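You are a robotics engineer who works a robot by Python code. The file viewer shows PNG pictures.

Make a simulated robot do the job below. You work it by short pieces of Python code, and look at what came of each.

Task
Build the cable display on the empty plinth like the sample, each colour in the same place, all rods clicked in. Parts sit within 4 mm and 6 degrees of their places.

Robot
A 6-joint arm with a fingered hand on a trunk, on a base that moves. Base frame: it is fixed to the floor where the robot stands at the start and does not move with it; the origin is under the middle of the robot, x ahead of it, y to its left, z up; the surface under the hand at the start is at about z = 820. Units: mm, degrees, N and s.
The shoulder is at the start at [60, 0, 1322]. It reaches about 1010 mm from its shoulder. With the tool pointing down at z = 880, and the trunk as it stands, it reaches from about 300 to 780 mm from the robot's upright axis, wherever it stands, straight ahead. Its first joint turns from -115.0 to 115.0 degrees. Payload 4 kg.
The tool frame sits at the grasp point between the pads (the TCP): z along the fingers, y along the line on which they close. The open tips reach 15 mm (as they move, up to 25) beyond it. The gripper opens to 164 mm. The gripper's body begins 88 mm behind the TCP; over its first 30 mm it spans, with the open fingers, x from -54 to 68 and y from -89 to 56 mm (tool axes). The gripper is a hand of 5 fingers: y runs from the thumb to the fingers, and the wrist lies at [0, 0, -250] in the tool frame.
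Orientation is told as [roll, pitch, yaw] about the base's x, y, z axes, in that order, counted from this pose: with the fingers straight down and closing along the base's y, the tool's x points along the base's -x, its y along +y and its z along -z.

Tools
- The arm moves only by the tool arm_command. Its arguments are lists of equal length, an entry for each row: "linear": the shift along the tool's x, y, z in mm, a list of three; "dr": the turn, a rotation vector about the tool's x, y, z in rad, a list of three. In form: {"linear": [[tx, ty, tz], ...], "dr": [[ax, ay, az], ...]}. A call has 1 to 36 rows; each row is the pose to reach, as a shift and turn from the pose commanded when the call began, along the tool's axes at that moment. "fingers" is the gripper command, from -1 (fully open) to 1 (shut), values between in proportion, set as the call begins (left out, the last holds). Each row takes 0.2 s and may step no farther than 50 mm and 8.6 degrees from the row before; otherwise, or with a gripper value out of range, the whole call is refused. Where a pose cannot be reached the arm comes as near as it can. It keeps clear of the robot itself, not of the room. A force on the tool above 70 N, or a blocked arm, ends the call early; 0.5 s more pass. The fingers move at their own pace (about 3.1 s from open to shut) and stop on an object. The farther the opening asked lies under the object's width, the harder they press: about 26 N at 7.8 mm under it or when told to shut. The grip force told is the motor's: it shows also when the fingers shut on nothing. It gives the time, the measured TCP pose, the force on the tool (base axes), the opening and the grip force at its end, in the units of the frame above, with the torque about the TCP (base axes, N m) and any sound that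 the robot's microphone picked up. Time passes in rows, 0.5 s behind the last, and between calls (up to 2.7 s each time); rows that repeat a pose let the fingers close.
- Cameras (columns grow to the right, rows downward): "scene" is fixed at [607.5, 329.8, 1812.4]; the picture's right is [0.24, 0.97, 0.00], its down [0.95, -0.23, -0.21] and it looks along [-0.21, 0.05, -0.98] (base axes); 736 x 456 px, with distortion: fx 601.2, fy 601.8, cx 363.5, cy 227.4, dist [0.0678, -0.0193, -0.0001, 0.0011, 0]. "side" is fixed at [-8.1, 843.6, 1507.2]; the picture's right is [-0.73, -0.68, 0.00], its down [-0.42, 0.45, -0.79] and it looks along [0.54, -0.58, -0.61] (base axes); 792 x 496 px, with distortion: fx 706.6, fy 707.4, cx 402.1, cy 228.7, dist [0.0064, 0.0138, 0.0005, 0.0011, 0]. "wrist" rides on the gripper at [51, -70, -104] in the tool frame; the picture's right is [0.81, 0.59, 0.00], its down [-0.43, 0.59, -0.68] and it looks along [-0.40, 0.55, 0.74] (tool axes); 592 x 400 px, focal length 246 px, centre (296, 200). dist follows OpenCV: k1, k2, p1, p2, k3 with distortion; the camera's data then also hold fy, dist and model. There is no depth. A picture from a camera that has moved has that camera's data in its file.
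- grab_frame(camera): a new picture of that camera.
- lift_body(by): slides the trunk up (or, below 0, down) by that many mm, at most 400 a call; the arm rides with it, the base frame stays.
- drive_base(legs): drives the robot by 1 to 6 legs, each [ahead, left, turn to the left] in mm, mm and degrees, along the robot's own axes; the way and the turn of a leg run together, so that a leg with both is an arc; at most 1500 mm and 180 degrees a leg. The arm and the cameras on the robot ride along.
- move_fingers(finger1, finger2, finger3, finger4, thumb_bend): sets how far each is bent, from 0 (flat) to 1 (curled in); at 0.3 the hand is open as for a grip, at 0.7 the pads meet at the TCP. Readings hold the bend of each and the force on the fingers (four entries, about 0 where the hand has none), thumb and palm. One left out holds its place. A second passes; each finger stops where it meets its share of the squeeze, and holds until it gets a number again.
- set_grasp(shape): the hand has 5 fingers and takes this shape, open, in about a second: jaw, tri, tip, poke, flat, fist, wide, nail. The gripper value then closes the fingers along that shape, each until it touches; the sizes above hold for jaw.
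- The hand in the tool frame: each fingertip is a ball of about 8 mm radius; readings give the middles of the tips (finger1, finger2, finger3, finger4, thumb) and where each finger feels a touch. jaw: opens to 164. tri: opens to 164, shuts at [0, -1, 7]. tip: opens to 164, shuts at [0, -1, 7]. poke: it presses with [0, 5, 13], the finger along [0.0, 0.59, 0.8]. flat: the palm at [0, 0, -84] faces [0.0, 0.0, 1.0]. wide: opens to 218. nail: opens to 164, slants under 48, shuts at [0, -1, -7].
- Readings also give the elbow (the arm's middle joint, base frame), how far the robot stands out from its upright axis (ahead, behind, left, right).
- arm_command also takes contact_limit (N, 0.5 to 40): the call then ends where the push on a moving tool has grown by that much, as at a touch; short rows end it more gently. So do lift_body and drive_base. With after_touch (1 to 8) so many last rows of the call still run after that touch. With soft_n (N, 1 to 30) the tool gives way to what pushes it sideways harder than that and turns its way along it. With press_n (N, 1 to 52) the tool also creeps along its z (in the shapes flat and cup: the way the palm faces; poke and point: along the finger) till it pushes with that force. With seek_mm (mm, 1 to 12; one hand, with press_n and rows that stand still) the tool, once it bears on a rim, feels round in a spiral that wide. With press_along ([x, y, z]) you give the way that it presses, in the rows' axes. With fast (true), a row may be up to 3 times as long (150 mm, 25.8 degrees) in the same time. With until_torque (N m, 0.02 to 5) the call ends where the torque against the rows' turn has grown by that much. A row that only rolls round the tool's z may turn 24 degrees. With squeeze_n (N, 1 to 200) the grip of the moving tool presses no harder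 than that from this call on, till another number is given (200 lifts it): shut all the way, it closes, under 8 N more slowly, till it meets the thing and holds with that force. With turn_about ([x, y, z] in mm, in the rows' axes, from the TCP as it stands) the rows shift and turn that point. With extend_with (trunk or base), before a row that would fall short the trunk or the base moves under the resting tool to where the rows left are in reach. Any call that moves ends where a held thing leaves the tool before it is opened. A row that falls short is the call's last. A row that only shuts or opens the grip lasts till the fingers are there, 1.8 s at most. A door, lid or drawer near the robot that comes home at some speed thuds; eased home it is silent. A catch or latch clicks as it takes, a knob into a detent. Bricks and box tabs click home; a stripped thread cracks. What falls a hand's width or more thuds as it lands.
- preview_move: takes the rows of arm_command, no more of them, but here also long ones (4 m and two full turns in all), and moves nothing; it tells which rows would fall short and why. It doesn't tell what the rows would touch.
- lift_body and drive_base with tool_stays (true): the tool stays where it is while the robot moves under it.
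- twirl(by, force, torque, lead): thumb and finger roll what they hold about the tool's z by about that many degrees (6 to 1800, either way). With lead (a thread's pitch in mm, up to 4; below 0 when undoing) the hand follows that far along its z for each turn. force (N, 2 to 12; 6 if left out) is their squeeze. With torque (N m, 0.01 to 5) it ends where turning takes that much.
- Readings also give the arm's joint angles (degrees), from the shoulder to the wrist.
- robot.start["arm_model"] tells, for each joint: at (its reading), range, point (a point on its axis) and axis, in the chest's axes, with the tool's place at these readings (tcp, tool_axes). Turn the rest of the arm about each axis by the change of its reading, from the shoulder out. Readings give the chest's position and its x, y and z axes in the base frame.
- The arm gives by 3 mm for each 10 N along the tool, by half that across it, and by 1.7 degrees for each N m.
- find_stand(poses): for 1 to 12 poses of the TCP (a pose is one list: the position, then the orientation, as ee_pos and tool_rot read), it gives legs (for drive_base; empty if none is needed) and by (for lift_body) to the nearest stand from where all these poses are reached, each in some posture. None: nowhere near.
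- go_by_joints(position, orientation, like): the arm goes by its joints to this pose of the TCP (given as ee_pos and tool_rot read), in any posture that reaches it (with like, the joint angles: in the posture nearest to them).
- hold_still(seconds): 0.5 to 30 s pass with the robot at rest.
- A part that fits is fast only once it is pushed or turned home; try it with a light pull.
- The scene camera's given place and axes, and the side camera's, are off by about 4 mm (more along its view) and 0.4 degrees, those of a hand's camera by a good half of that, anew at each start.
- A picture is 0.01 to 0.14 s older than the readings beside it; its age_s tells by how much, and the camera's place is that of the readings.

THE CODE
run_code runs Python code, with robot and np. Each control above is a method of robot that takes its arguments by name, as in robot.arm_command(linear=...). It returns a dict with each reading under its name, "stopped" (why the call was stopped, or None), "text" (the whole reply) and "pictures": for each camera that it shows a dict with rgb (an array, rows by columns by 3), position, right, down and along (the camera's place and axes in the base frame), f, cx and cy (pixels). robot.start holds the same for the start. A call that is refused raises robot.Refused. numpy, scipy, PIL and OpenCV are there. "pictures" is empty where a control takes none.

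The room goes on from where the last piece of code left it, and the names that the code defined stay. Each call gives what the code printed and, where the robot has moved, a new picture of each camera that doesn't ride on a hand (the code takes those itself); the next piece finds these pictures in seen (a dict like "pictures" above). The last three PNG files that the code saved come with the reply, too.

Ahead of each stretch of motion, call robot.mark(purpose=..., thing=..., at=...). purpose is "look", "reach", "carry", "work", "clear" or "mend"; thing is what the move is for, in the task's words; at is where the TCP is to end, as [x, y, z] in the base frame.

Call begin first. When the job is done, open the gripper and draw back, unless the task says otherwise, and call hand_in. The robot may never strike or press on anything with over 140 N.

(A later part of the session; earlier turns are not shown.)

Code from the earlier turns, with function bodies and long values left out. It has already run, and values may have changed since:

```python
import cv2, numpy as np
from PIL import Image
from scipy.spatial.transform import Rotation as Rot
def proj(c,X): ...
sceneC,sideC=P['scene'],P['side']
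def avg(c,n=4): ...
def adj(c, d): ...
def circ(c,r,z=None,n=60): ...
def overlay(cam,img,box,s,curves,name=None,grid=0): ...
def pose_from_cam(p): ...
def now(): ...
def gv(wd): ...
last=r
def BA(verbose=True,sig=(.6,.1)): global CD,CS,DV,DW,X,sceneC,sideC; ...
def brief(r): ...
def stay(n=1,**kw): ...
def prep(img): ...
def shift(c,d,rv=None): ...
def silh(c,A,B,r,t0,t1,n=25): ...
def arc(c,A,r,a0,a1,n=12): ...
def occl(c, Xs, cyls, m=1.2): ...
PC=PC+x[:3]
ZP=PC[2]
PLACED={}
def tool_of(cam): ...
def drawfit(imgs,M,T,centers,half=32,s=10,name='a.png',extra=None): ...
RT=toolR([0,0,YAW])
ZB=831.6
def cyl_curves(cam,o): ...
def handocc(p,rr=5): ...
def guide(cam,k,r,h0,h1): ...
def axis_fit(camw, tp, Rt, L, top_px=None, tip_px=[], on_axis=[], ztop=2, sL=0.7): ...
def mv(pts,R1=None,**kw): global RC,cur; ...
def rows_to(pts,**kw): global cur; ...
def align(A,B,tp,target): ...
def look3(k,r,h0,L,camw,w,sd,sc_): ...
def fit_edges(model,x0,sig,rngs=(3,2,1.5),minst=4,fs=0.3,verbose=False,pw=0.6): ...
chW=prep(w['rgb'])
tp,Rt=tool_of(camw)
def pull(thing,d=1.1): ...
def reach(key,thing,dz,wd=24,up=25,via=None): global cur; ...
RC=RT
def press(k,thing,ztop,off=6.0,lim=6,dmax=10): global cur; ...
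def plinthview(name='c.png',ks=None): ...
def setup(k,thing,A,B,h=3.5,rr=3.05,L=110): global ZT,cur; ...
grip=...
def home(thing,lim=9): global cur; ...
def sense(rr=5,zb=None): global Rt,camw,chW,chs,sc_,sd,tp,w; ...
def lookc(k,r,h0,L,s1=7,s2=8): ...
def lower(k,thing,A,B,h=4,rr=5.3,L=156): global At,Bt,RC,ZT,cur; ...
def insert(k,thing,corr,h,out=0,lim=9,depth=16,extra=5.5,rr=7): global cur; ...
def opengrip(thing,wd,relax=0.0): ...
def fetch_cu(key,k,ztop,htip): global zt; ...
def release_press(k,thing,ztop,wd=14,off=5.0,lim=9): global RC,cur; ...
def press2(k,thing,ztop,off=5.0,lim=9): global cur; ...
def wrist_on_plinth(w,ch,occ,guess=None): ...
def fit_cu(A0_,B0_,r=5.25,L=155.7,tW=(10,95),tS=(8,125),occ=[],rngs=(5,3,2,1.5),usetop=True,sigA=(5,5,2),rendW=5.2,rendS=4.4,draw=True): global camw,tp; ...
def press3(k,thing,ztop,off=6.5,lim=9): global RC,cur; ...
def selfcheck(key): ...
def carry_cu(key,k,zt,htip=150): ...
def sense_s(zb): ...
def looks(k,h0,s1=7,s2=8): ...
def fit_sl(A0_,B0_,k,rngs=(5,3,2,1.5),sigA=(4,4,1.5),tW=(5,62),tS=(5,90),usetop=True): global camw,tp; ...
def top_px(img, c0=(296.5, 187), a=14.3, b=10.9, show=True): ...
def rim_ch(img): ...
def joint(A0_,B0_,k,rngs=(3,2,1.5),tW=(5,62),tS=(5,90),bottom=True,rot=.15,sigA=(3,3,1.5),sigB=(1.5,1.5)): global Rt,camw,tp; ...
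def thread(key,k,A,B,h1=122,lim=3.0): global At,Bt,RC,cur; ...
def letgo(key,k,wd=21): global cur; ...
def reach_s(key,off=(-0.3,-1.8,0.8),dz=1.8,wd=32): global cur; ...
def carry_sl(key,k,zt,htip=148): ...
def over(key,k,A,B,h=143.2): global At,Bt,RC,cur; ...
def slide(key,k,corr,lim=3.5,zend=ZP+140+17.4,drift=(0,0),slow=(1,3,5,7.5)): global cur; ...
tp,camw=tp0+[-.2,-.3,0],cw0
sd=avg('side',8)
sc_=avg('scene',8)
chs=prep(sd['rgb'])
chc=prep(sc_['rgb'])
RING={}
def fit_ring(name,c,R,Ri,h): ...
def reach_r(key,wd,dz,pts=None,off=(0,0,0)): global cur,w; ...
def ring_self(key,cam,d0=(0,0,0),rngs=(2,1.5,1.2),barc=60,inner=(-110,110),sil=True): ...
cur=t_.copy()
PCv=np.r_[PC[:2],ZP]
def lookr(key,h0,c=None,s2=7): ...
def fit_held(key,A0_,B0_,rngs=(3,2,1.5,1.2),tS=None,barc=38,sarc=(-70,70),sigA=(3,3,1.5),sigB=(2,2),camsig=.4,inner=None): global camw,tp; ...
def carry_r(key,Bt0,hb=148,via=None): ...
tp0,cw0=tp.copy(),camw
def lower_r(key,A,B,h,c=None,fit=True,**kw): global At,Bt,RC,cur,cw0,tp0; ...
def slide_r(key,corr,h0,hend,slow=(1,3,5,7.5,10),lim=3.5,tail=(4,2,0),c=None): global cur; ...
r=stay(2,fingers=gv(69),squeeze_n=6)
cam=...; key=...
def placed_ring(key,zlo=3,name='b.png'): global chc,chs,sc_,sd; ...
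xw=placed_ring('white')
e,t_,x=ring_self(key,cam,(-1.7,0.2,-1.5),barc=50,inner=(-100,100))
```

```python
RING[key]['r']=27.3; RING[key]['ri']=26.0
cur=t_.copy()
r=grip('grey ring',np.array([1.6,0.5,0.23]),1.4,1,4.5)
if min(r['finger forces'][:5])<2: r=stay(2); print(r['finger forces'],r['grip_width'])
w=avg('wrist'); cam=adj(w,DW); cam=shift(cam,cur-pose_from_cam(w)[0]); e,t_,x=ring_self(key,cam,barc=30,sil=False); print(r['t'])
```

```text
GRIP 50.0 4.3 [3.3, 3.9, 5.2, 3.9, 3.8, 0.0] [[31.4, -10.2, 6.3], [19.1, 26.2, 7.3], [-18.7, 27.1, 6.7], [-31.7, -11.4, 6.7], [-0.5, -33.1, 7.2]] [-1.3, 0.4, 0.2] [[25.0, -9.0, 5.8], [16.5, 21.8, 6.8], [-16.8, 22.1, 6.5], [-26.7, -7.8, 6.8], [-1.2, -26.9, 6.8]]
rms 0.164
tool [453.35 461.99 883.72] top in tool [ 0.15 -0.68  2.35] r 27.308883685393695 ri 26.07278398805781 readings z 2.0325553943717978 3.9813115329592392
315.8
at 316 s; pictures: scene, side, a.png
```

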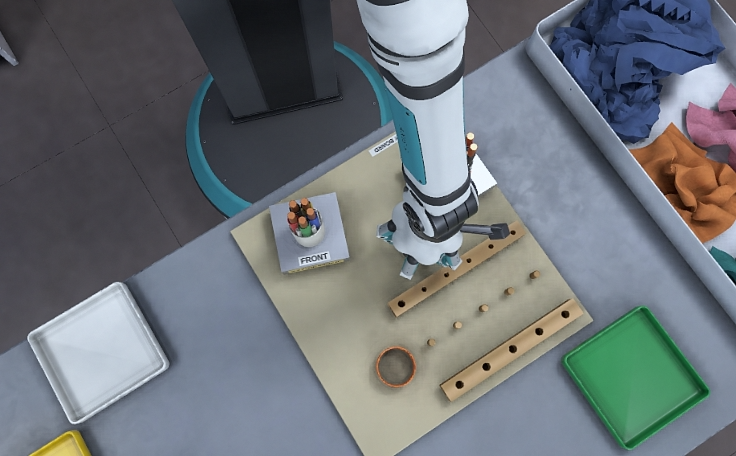

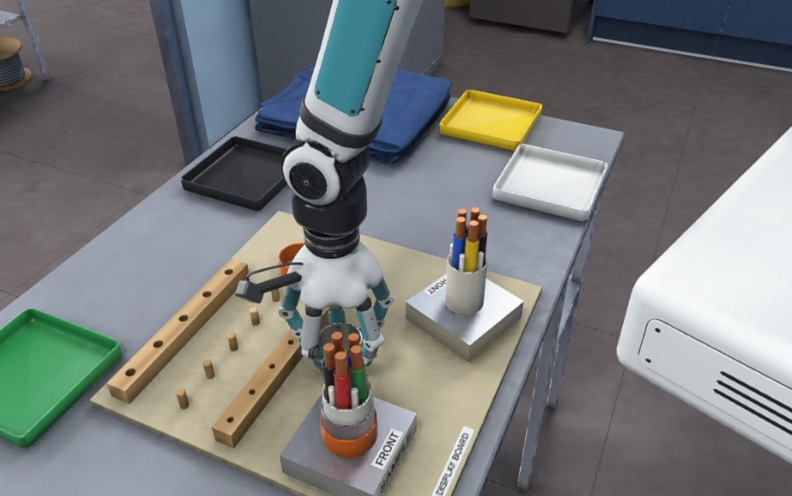

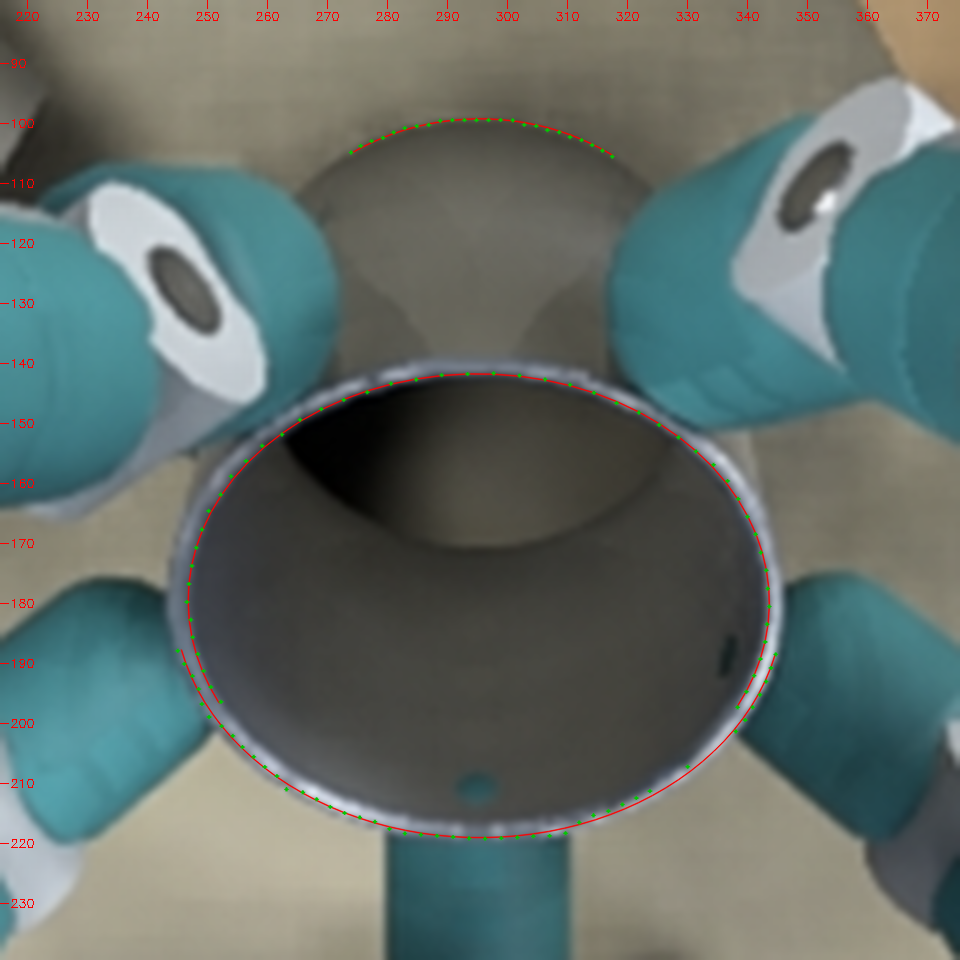

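```python
Bt0=np.array([-0.35,-0.3,2.3])
A0_,B0_=carry_r(key,Bt0); tp0,cw0=tp.copy(),camw
A,B=fit_held(key,A0_,B0_,tS=(3,24),inner=26.05,barc=33)
```

```text
t: 319.1 | ee_pos: [394.7, 295.4, 1068.1] | tool_rot: [-0.5, -0.1, -163.6] | ft_force: [0.7, 0.0, -0.9] | moment: [-0.01, 0.0, 0.03] | grip_width: 51.0 | gripper_force: 4.8 | stopped: None
   touch : [[24.3, -9.3, 6.1], [16.5, 21.4, 6.4], [-17.1, 21.6, 7.0], [-26.3, -8.2, 6.2], [-0.8, -27.1, 5.9]]
   cam pose [ 396.25  295.28 1068.63] [  -0.21    0.01 -163.52]
[[31.4, -10.2, 6.3], [19.8, 26.4, 6.1], [-19.6, 27.3, 7.2], [-32.8, -11.0, 5.5], [0.4, -32.9, 6.5]] [3.4, 3.5, 4.4, 4.3, 4.1, 0.0]
tool [ 397.03  295.25 1068.32] [  -0.21    0.04 -163.51] cur [ 394.54  295.36 1066.72]
rms 0.158
cam shift [-0.56 -0.42 -0.11] dr 0.07414733144566299 [-0.25  0.08]
bottom-axis [  1.67   0.73 150.14] top-axis [  1.23   0.41 199.91] bottom in tool [ 0.03 -0.67 51.41] top in tool [-0.44 -0.67  1.65]
at 319 s; pictures: scene, side, a.png, b.png, c.png
```

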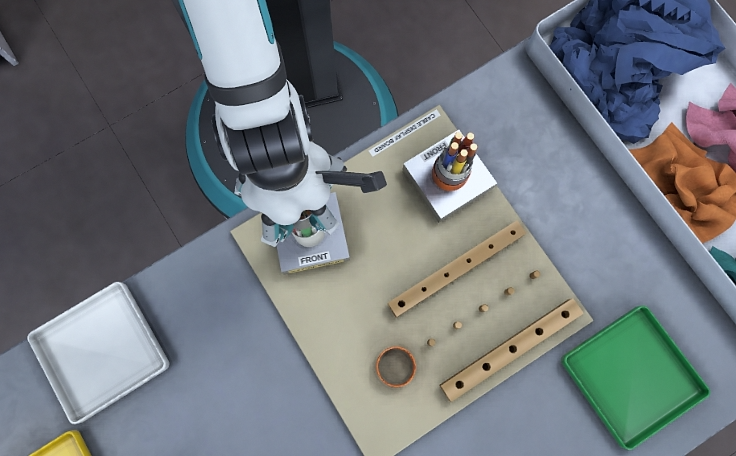

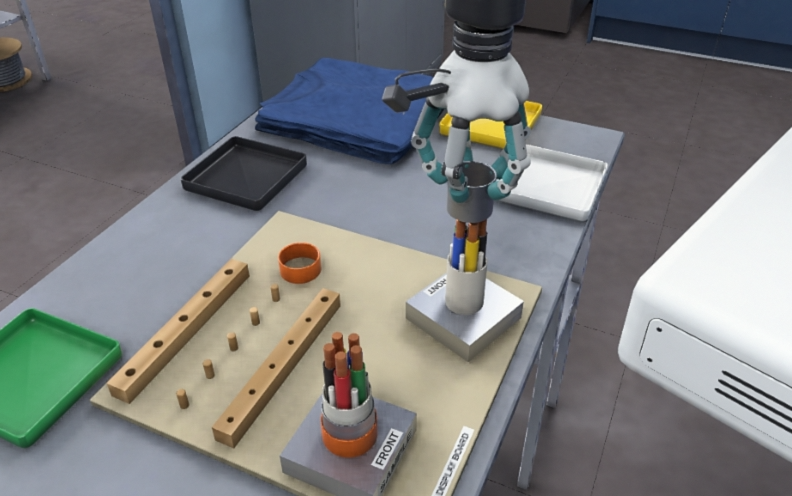

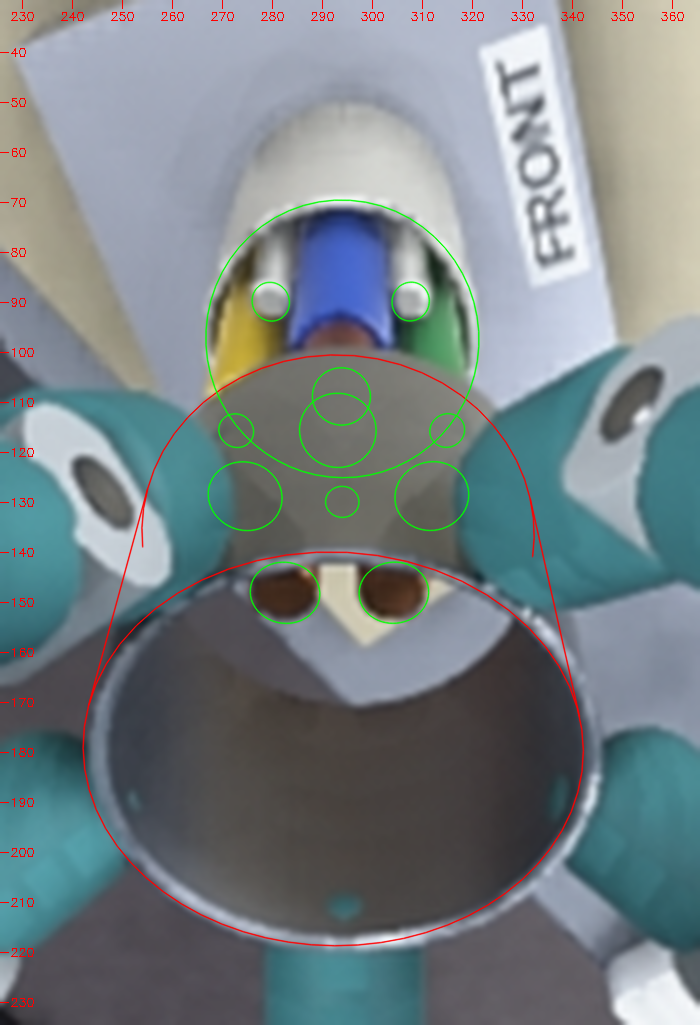

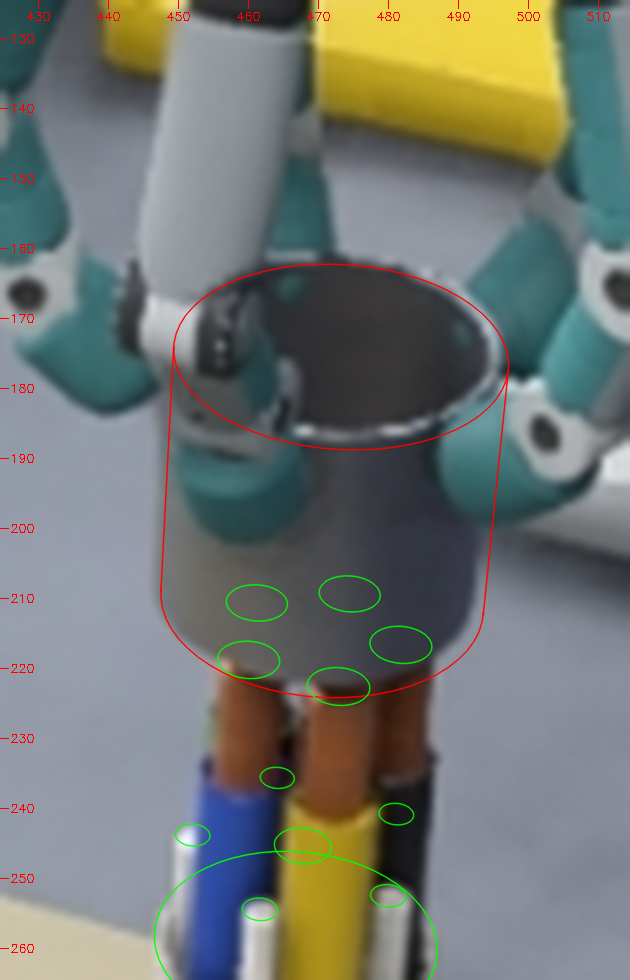

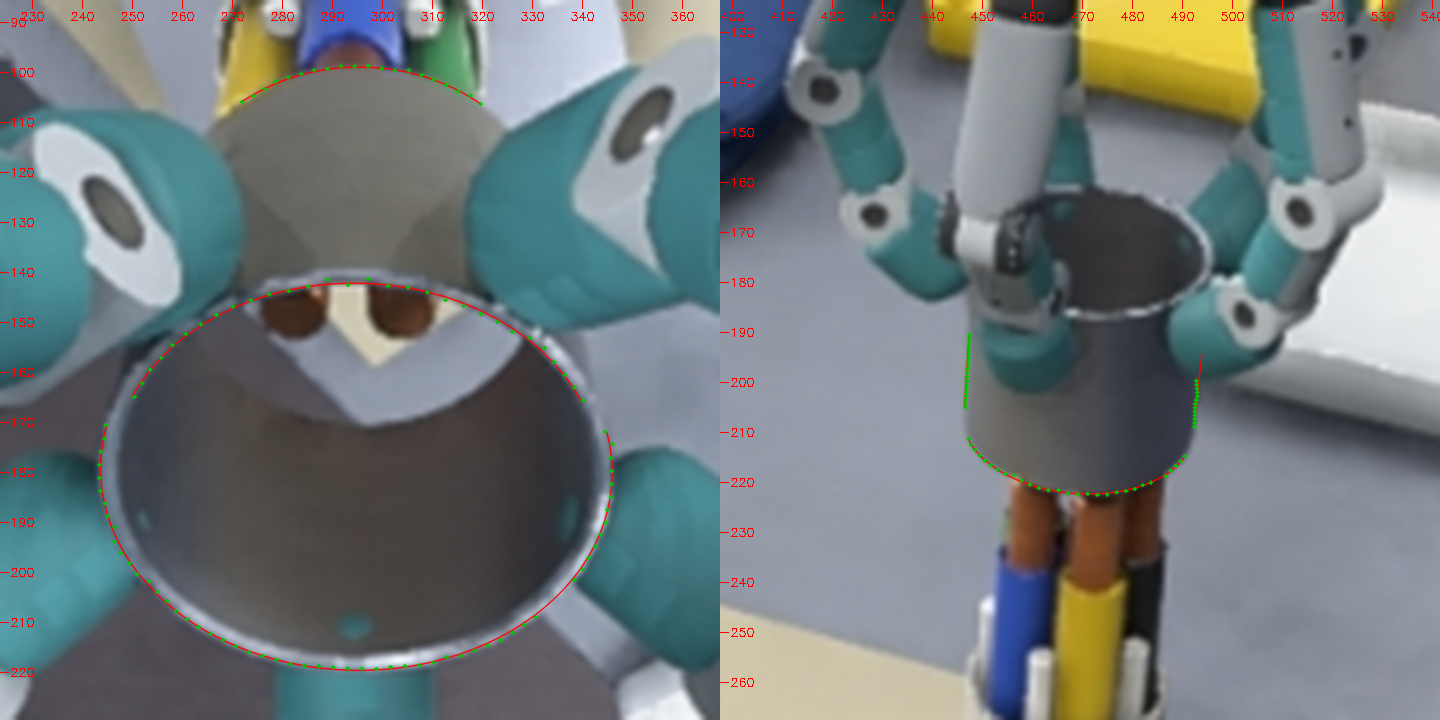

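```python
def ring_wrist(key,cam,occ=[],inner=None,zlo=3):
    o=RING[key]; h=o['B'][2]-ZB
    def mdl(x):
        A=PCv+np.r_[x[:2],0]; B=A+[0,0,h]; r=o['r']+x[2]; out=[]
        cs=silh(cam,A,B,r,zlo,h-3,n=20)+[arc(cam,A,r,-75,75,n=30)]
        if inner: cs.append(arc(cam,B,inner+x[3],-80,80,n=30))
        for e in cs: out.append((chW,proj(cam,e),occl(cam,e,occ)))
        return out
    x,T=fit_edges(mdl,np.zeros(4),[1,1,.2,.4],rngs=(1.5,1.2,1.0),verbose=True); print(key,'offset by wrist',x); return x
xw2=ring_wrist('white',cw0,inner=23.7)
cW=PCv+np.r_[(xw2[:2]*.65+xw[:2]*.35),0]; print(cW-PCv)
An,Bn,A,B=lower_r(key,A,B,75.8,c=cW,tS=(3,24),inner=None,barc=33)
```

```text
rms 0.139
white offset by wrist [0.02 0.39 0.01 0.13]
[-0.25  0.31  0.  ]
move [ -1.47  -0.08 -74.34] turn 0.6231192380440588
t: 321.2 | ee_pos: [394.1, 296.8, 992.5] | tool_rot: [0.1, -0.5, -163.7] | ft_force: [-0.2, -0.1, -1.5] | moment: [0.06, 0.01, -0.01] | grip_width: 51.0 | gripper_force: 4.2 | stopped: None
   touch : [[25.5, -9.1, 5.9], [15.5, 22.0, 5.8], [-16.7, 21.2, 7.2], [-25.7, -8.4, 6.2], [-0.9, -27.6, 5.5]]
   cam pose [393.11 296.71 991.8 ] [   0.27   -0.3  -163.56]
[3.3, 3.6, 4.3, 4.2, 4.1, 0.0]
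tool [395.66 296.1  994.16] [   0.26   -0.3  -163.54] cur [395.   294.75 993.86]
predicted bottom-axis [ 0.94  1.19 76.09] top-axis [  0.67   1.34 125.86]
rms 0.143
cam shift [-0.43 -0.16 -0.05] dr 0.010663391931549013 [-0.21  0.  ]
bottom-axis [-0.03  0.83 74.17] top-axis [ -1.14   0.42 123.94] bottom in tool [-0.37 -0.28 53.3 ] top in tool [-1.81  0.03  3.54]
at 321 s; pictures: scene, side, a.png, b.png, c.png
```

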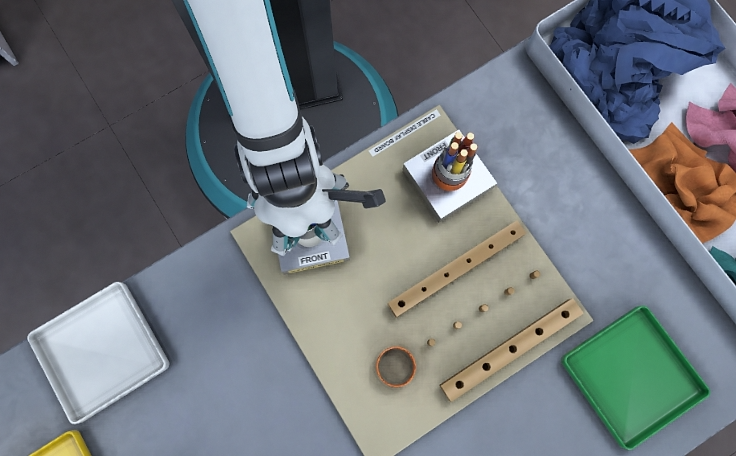

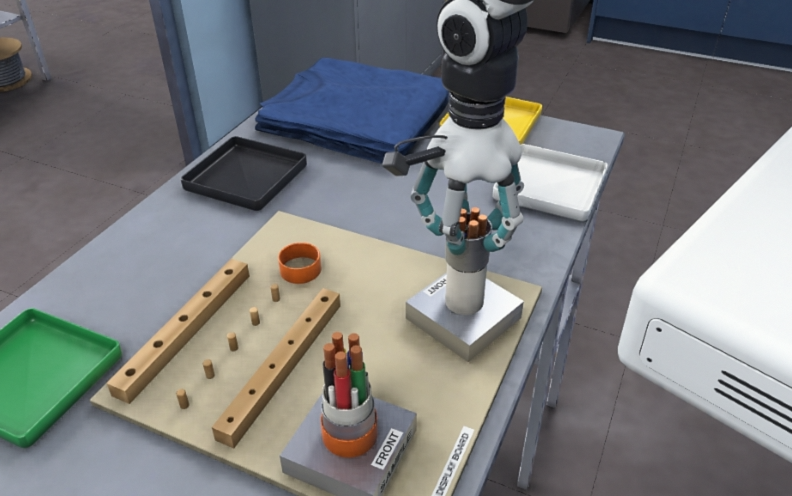

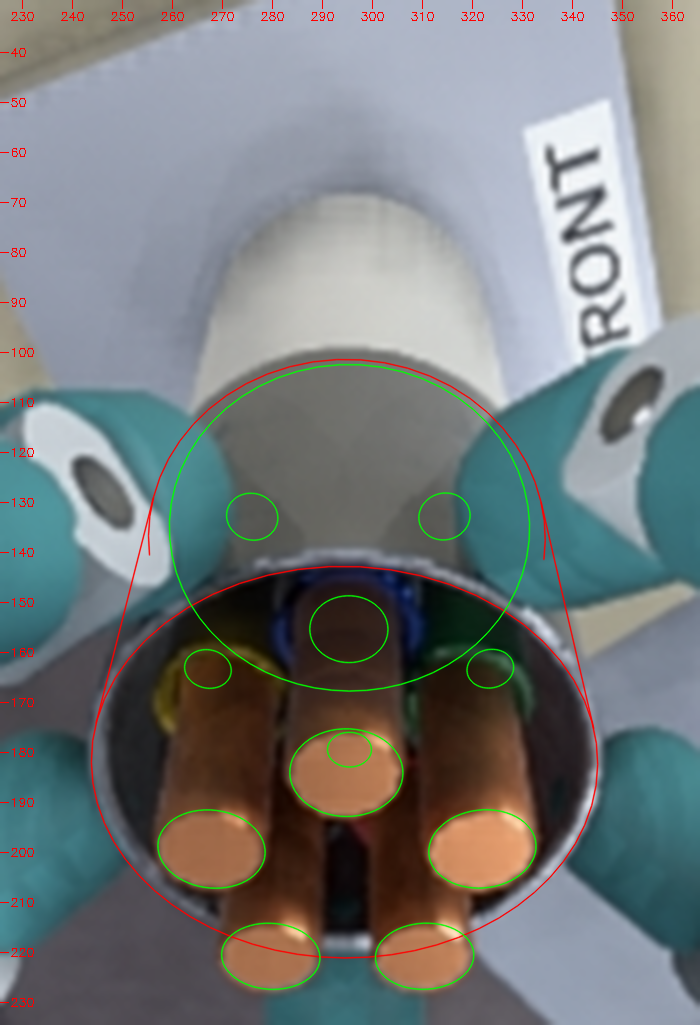

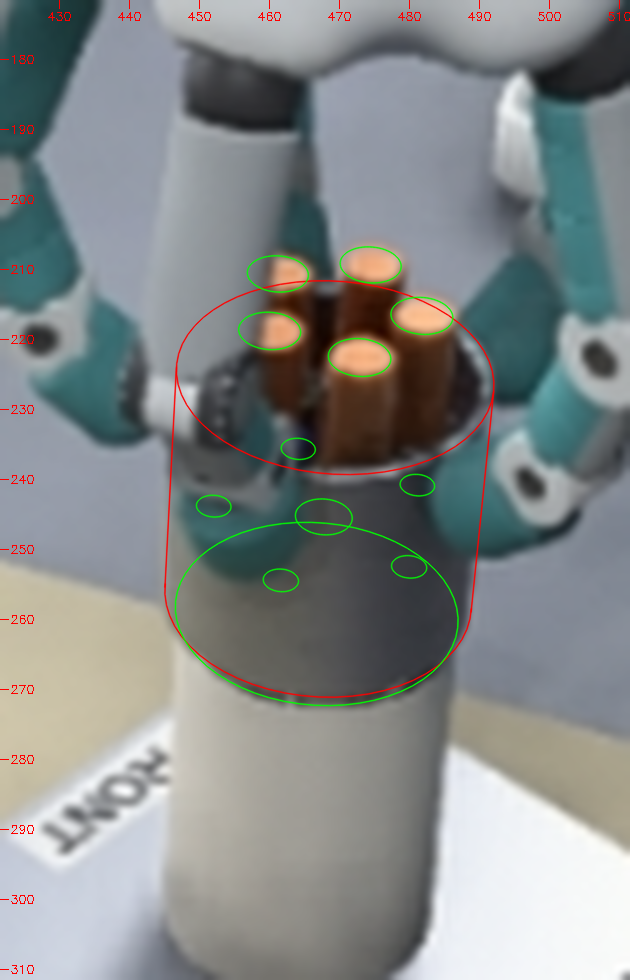

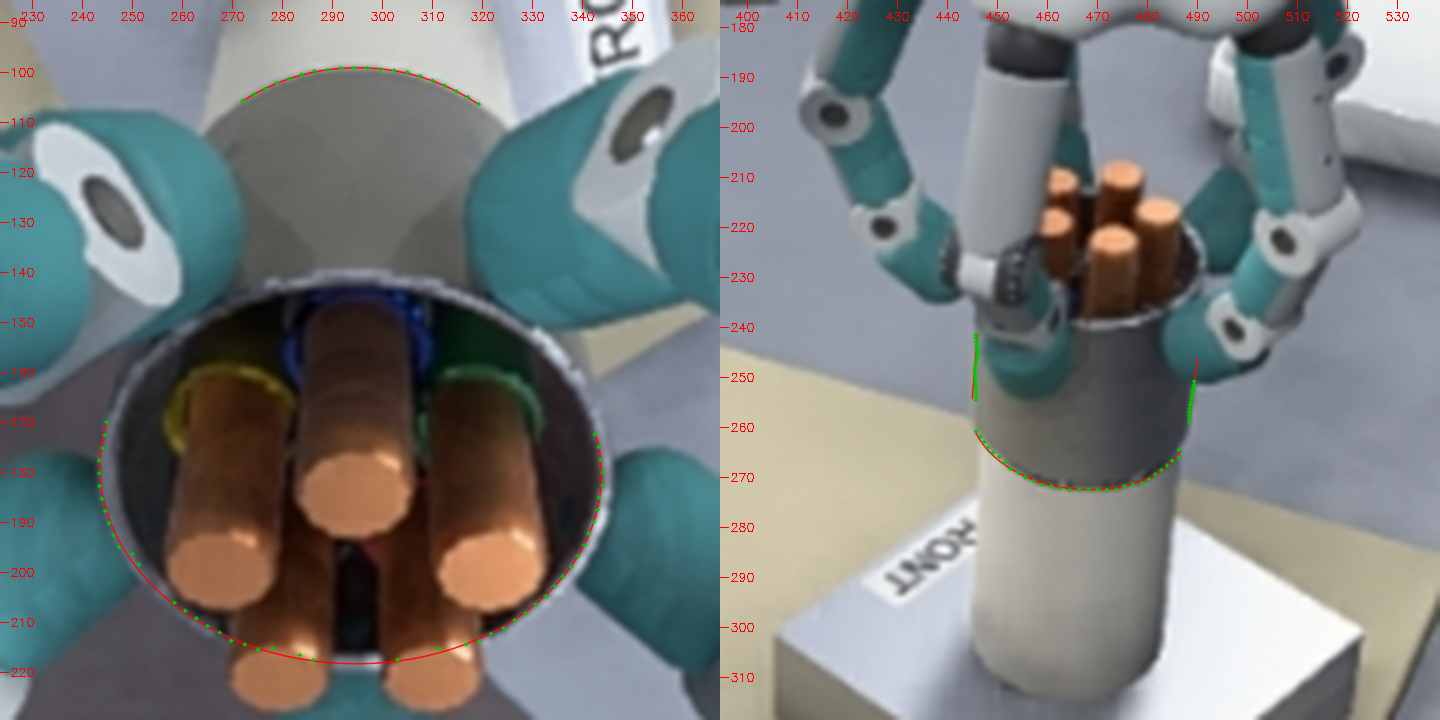

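```python
hend=58.0-(tp0[2]-An[2]); print(hend)
r,An,Bn=slide_r(key,np.array([-0.7,-0.85]),An[2]-ZP,hend,slow=(1,2.5,4,5.5,7.5,10),lim=3.0,tail=(4,1.8,0),c=cW)
```

```text
6.583927655122579
t: 325.5 | ee_pos: [392.3, 296.1, 921.9] | tool_rot: [0.1, -0.4, -163.7] | ft_force: [1.1, -0.4, -2.2] | moment: [0.03, -0.02, 0.01] | grip_width: 50.4 | gripper_force: 4.4 | stopped: None
   touch : [[24.6, -9.3, 5.9], [16.6, 22.0, 6.8], [-17.4, 21.7, 7.2], [-26.2, -8.2, 6.4], [-1.4, -27.2, 5.4]]
   cam pose [395.26 295.21 923.24] [   0.22   -0.41 -163.51]
[3.2, 3.2, 4.5, 3.8, 4.5, 0.0]
tool [395.06 295.13 923.94] [   0.22   -0.41 -163.51] cur [394.96 295.25 924.65]
predicted bottom-axis [0.24 0.23 5.87] top-axis [ 0.07  0.38 55.64]
at 326 s; pictures: scene, side, a.png, b.png
```

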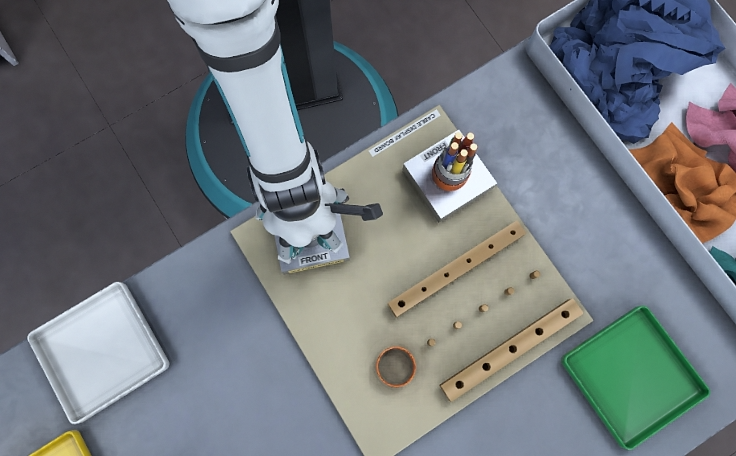

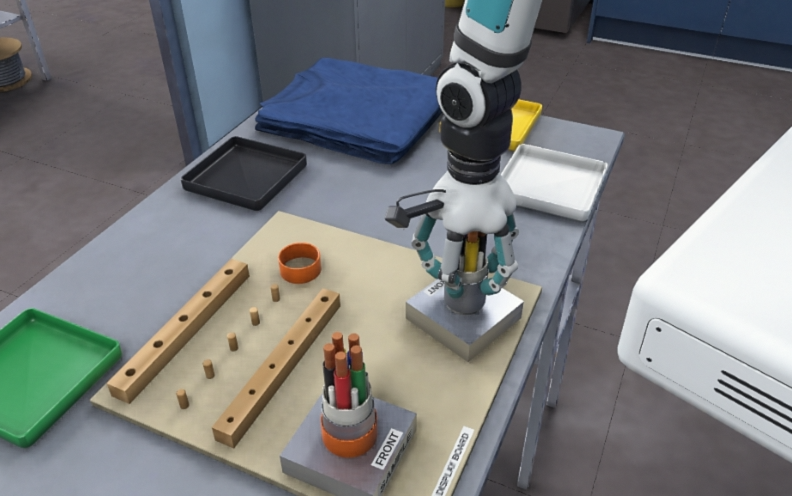

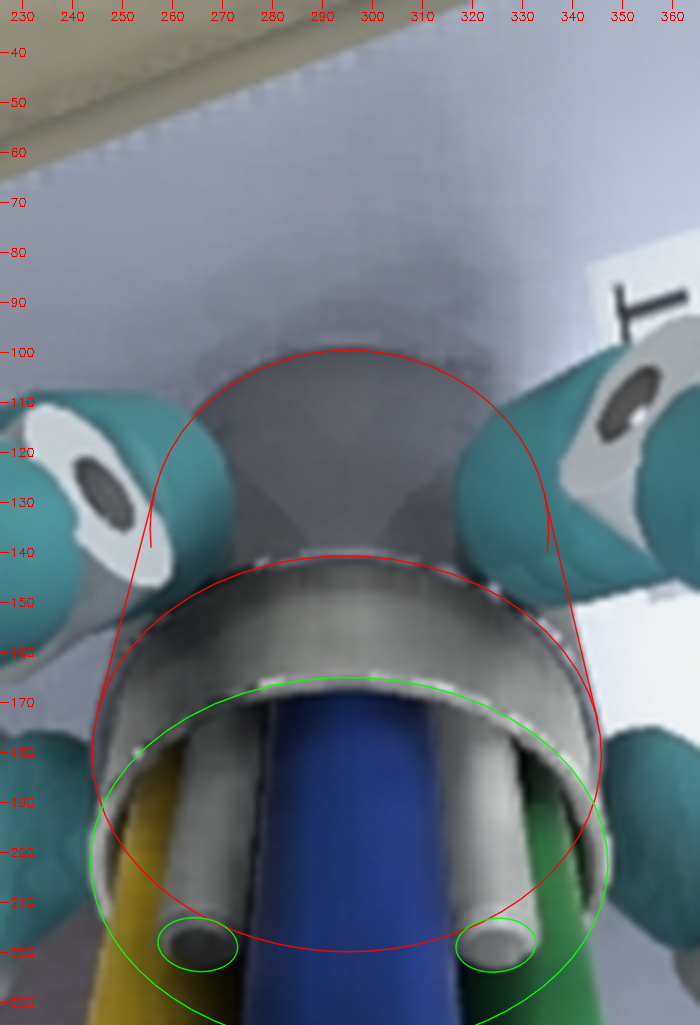

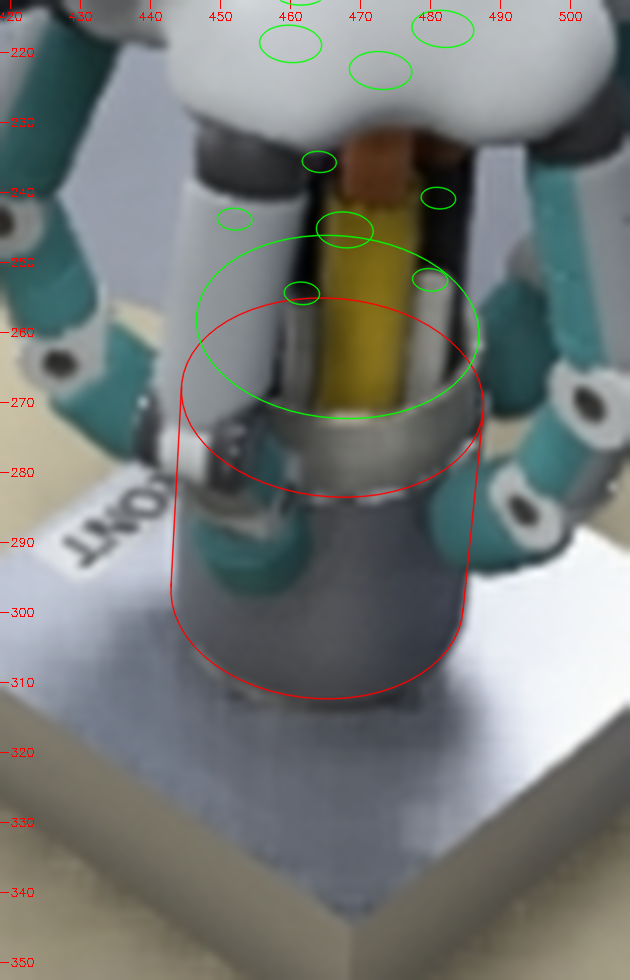

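```python
sd=avg('side',6); sc_=avg('scene',6)
pg=np.array([609.89,442.37,ZB+25.])
o=RING['orange']
RT2=Rot.from_euler('z',-18,degrees=True).as_matrix()@RT
tips=[o['B']+[0,0,2]+RT2@np.array([np.cos(a)*r_,np.sin(a)*r_,6.5]) for a in np.radians([-18,54,126,198,270]) for r_ in (45,)]
cv=[(circ(pg,5.3),(255,0,0))]+[(circ(t,9),(0,255,0)) for t in tips]
a=overlay(sideC,sd['rgb'],(230,215,350,325),7,cv); b=overlay(sceneC,sc_['rgb'],(345,305,465,415),7,cv)
Image.fromarray(np.hstack([a,b])).save('a.png')
g=o['B']+[0,0,2]
ps=[np.r_[cur[:2],1050],np.r_[g[:2],1000],g]; Rs=[RC,RT2,RT2]
p=robot.preview_move(linear=[(RC.T@(q-cur)).tolist() for q in ps],dr=[Rot.from_matrix(RC.T@R).as_rotvec().tolist() for R in Rs]); print(p['text']); print(last['joint angles'])
```

```text
every row is in reach
fingertips at the last pose, as now bent (base frame): [[660.0, 390.0, 854.0], [648.0, 353.0, 852.0], [608.0, 353.0, 852.0], [597.0, 391.0, 853.0], [630.0, 412.0, 854.0]]
[-0.8, 41.6, 0.0, 126.2, -0.6, 12.5, 74.9]
at 326 s; pictures: scene, side, a.png
```

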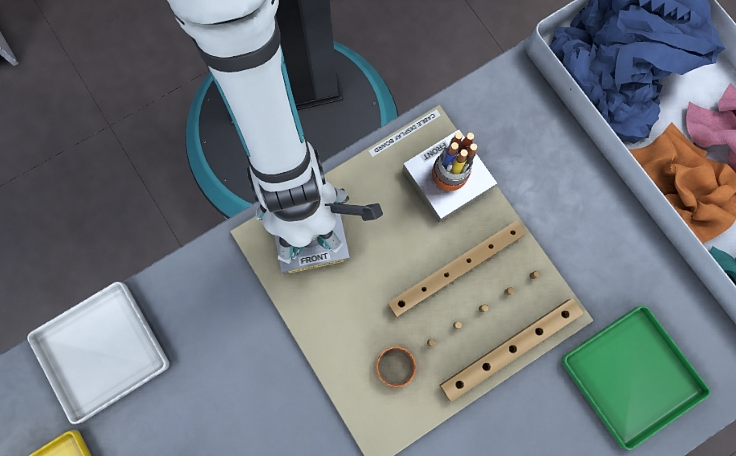

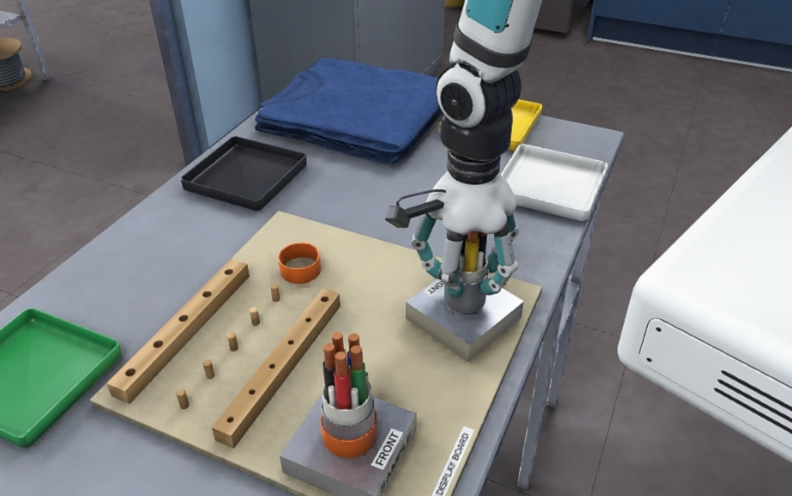

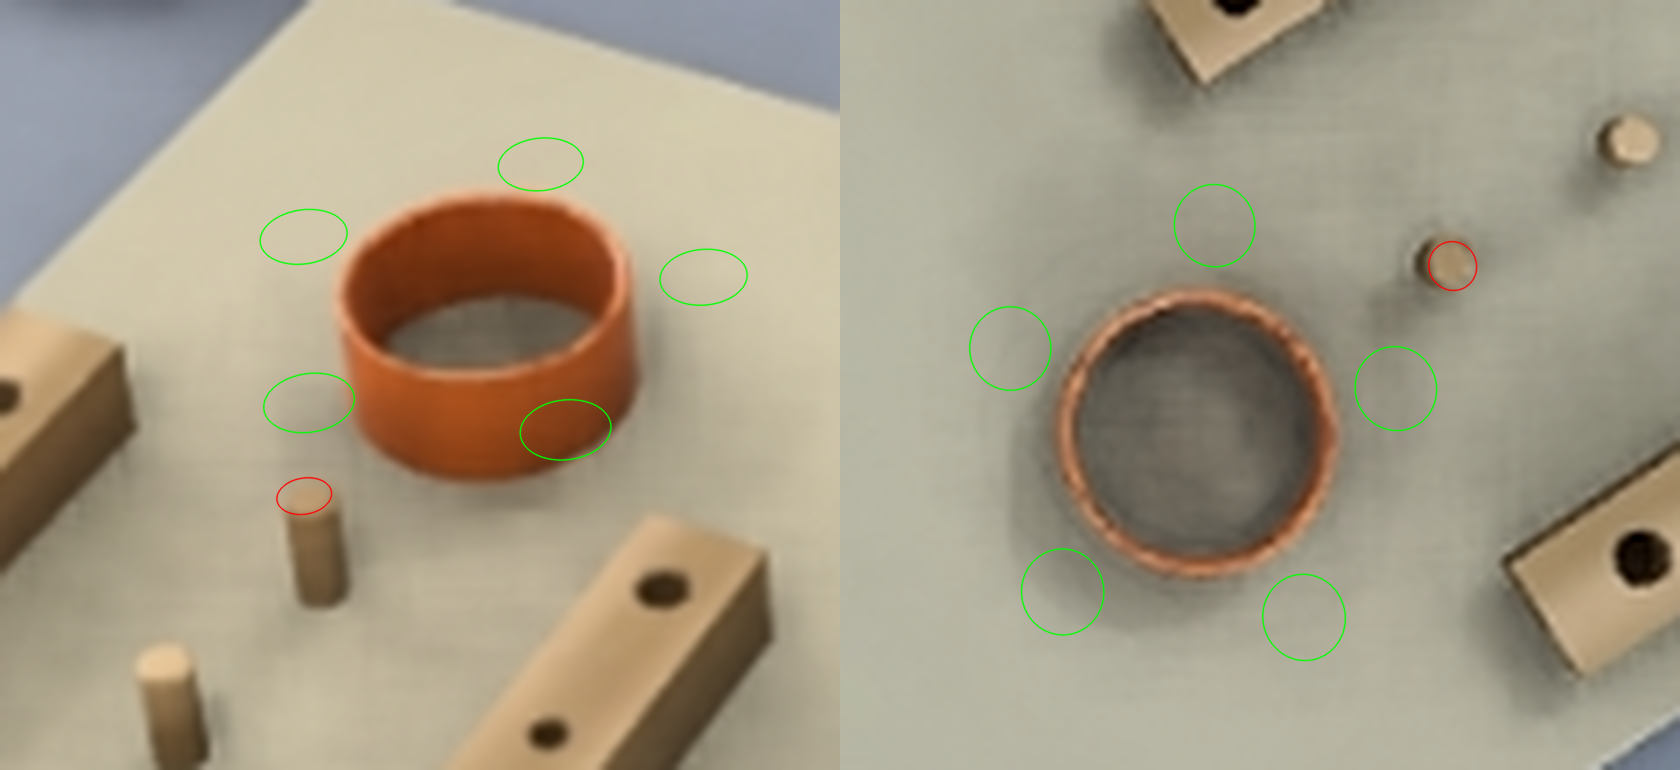

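```python
robot.mark(purpose='clear',thing='grey ring',at=cur.round(1).tolist())
r=stay(2,fingers=gv(74),squeeze_n=5); print('OPEN',r['grip_width'],r['ft_force'],r.get('heard'),r.get('touch'))
PLACED['Rgrey']=(PC[0],PC[1],ZP,ZP+50,27.3)
if r['grip_width']>66 and r.get('touch') is None:
    key='orange'; RT_old=RT; RT=RT2
    cam=reach_r(key,74,2.0,lambda g,d:[np.r_[cur[:2],1058],np.r_[(g+d*110)[:2],1035],g+[0,0,70]],off=(0.8,0.0,0.8))
    plinthview('c.png')
```

```text
OPEN 73.0 [0.4, -0.1, -0.8] None None
t: 330.9 | ee_pos: [630.2, 379.9, 860.8] | tool_rot: [-0.1, -0.2, 178.7] | ft_force: [0.7, -0.6, 0.3] | moment: [-0.01, 0.02, 0.0] | grip_width: 73.0 | gripper_force: 0.0 | stopped: None
   cam pose [630.9  379.07 862.37] [  0.12  -0.13 178.8 ]
[[43.4, -13.8, 6.9], [26.2, 36.5, 7.4], [-26.0, 36.5, 7.0], [-41.7, -14.3, 7.2], [0.3, -45.1, 7.1]] [0.0, 0.0, 0.1, 0.1, 0.0, 0.0]
at 331 s; pictures: scene, side, a.png, c.png
```

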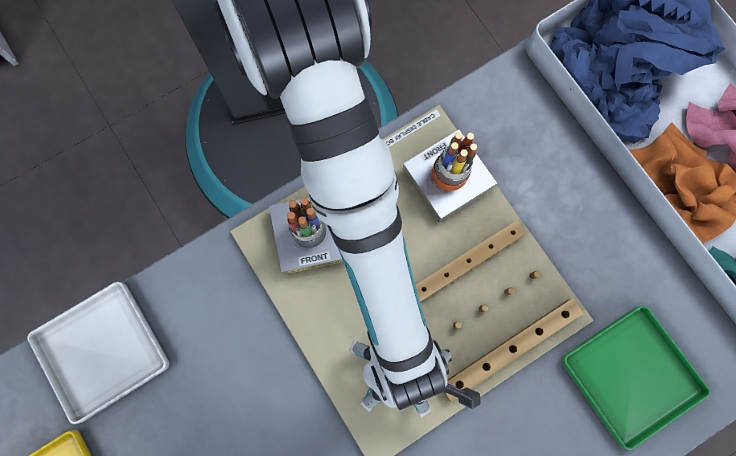

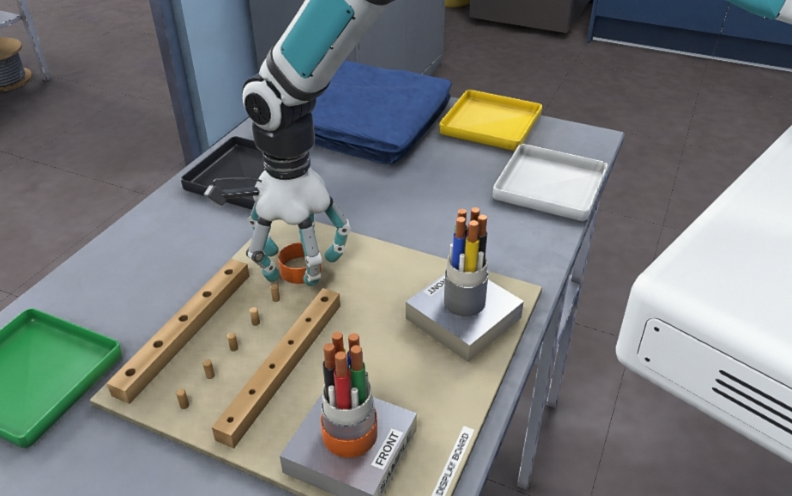

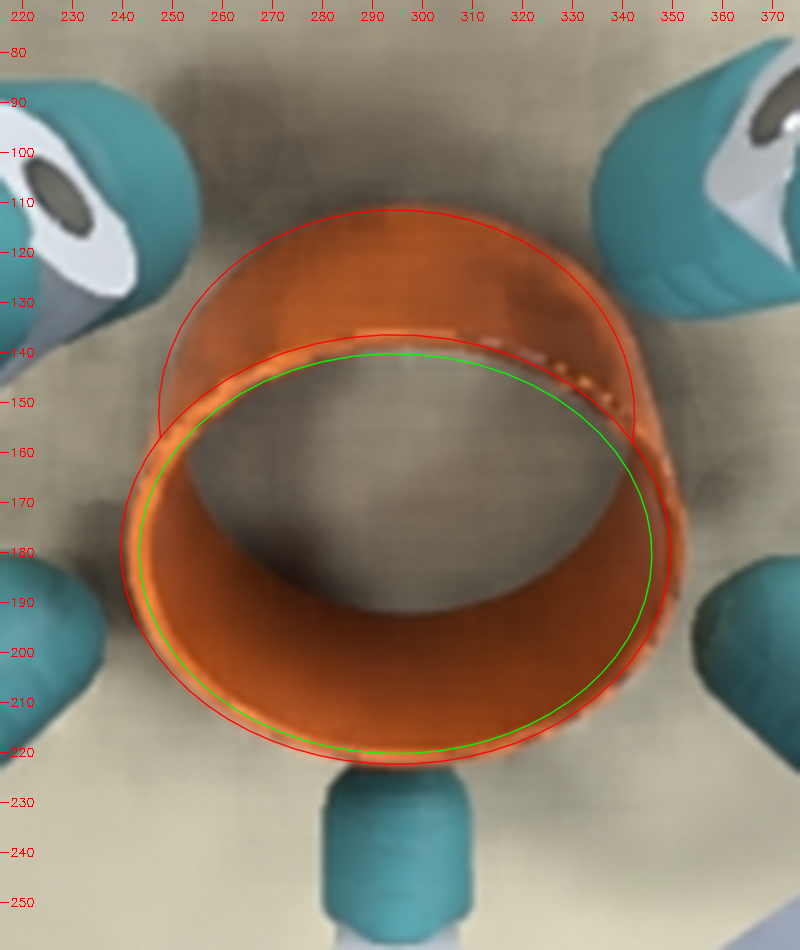

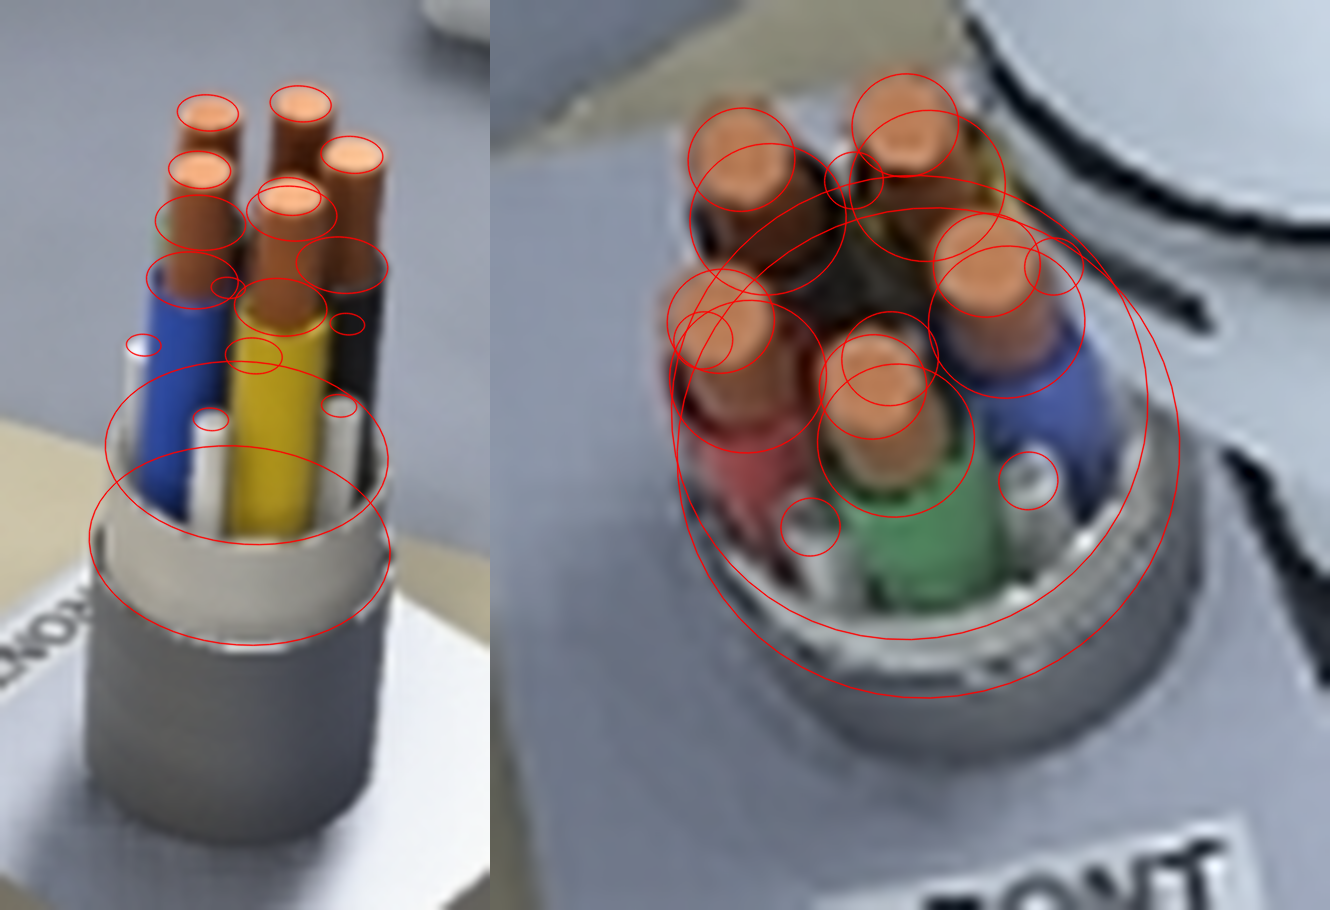

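```python
xg=placed_ring('grey')
RING[key]['r']=30.1; RING[key]['ri']=28.1
def ring_self2(key,cam,d0=(0,0,0),rngs=(2,1.5,1.2),barc=60):
    o=RING[key]; ch=prep(w['rgb']); c0=shift(cam,d0); h=o['B'][2]-ZB
    def mdl(x):
        c=shift(c0,x[:3]); r=o['r']+x[3]; ri=o['ri']+x[4]; B=o['B']
        cs=[arc(c,B,r,80,280,n=50),arc(c,B,ri,-55,55,n=30),arc(c,o['A'],r,-barc,barc,n=24),arc(c,o['A'],ri,115,245,n=24)]
        return [(ch,proj(c,e_),None) for e_ in cs]
    x,T=fit_edges(mdl,np.zeros(5),[2,2,2,.3,.3],rngs=rngs,verbose=True)
    c=shift(c0,x[:3]); t_,R_=tool_of(c); e=R_.T@(o['B']-t_)
    print('tool',t_,'top in tool',e,'r',o['r']+x[3],'ri',o['ri']+x[4],'readings z',last['ee_pos'][2]+1.5-o['B'][2],now()[0][2]+.6-o['B'][2])
    drawfit([(w['rgb'],ch)],mdl(x),T,[(296,160)],half=80,s=6,name='a.png')
    return e,t_,x
e,t_,x=ring_self2(key,cam,(-1.2,0.3,0))
```

```text
rms 0.102
grey offset [-1.08  0.21  0.01 -0.03]
rms 0.161
tool [631.58 379.37 862.13] top in tool [-0.27  1.01  2.64] r 30.08861144348364 ri 28.434889441937255 readings z 2.8003066262798484 3.4684151289413876
at 331 s; pictures: b.png, a.png
```

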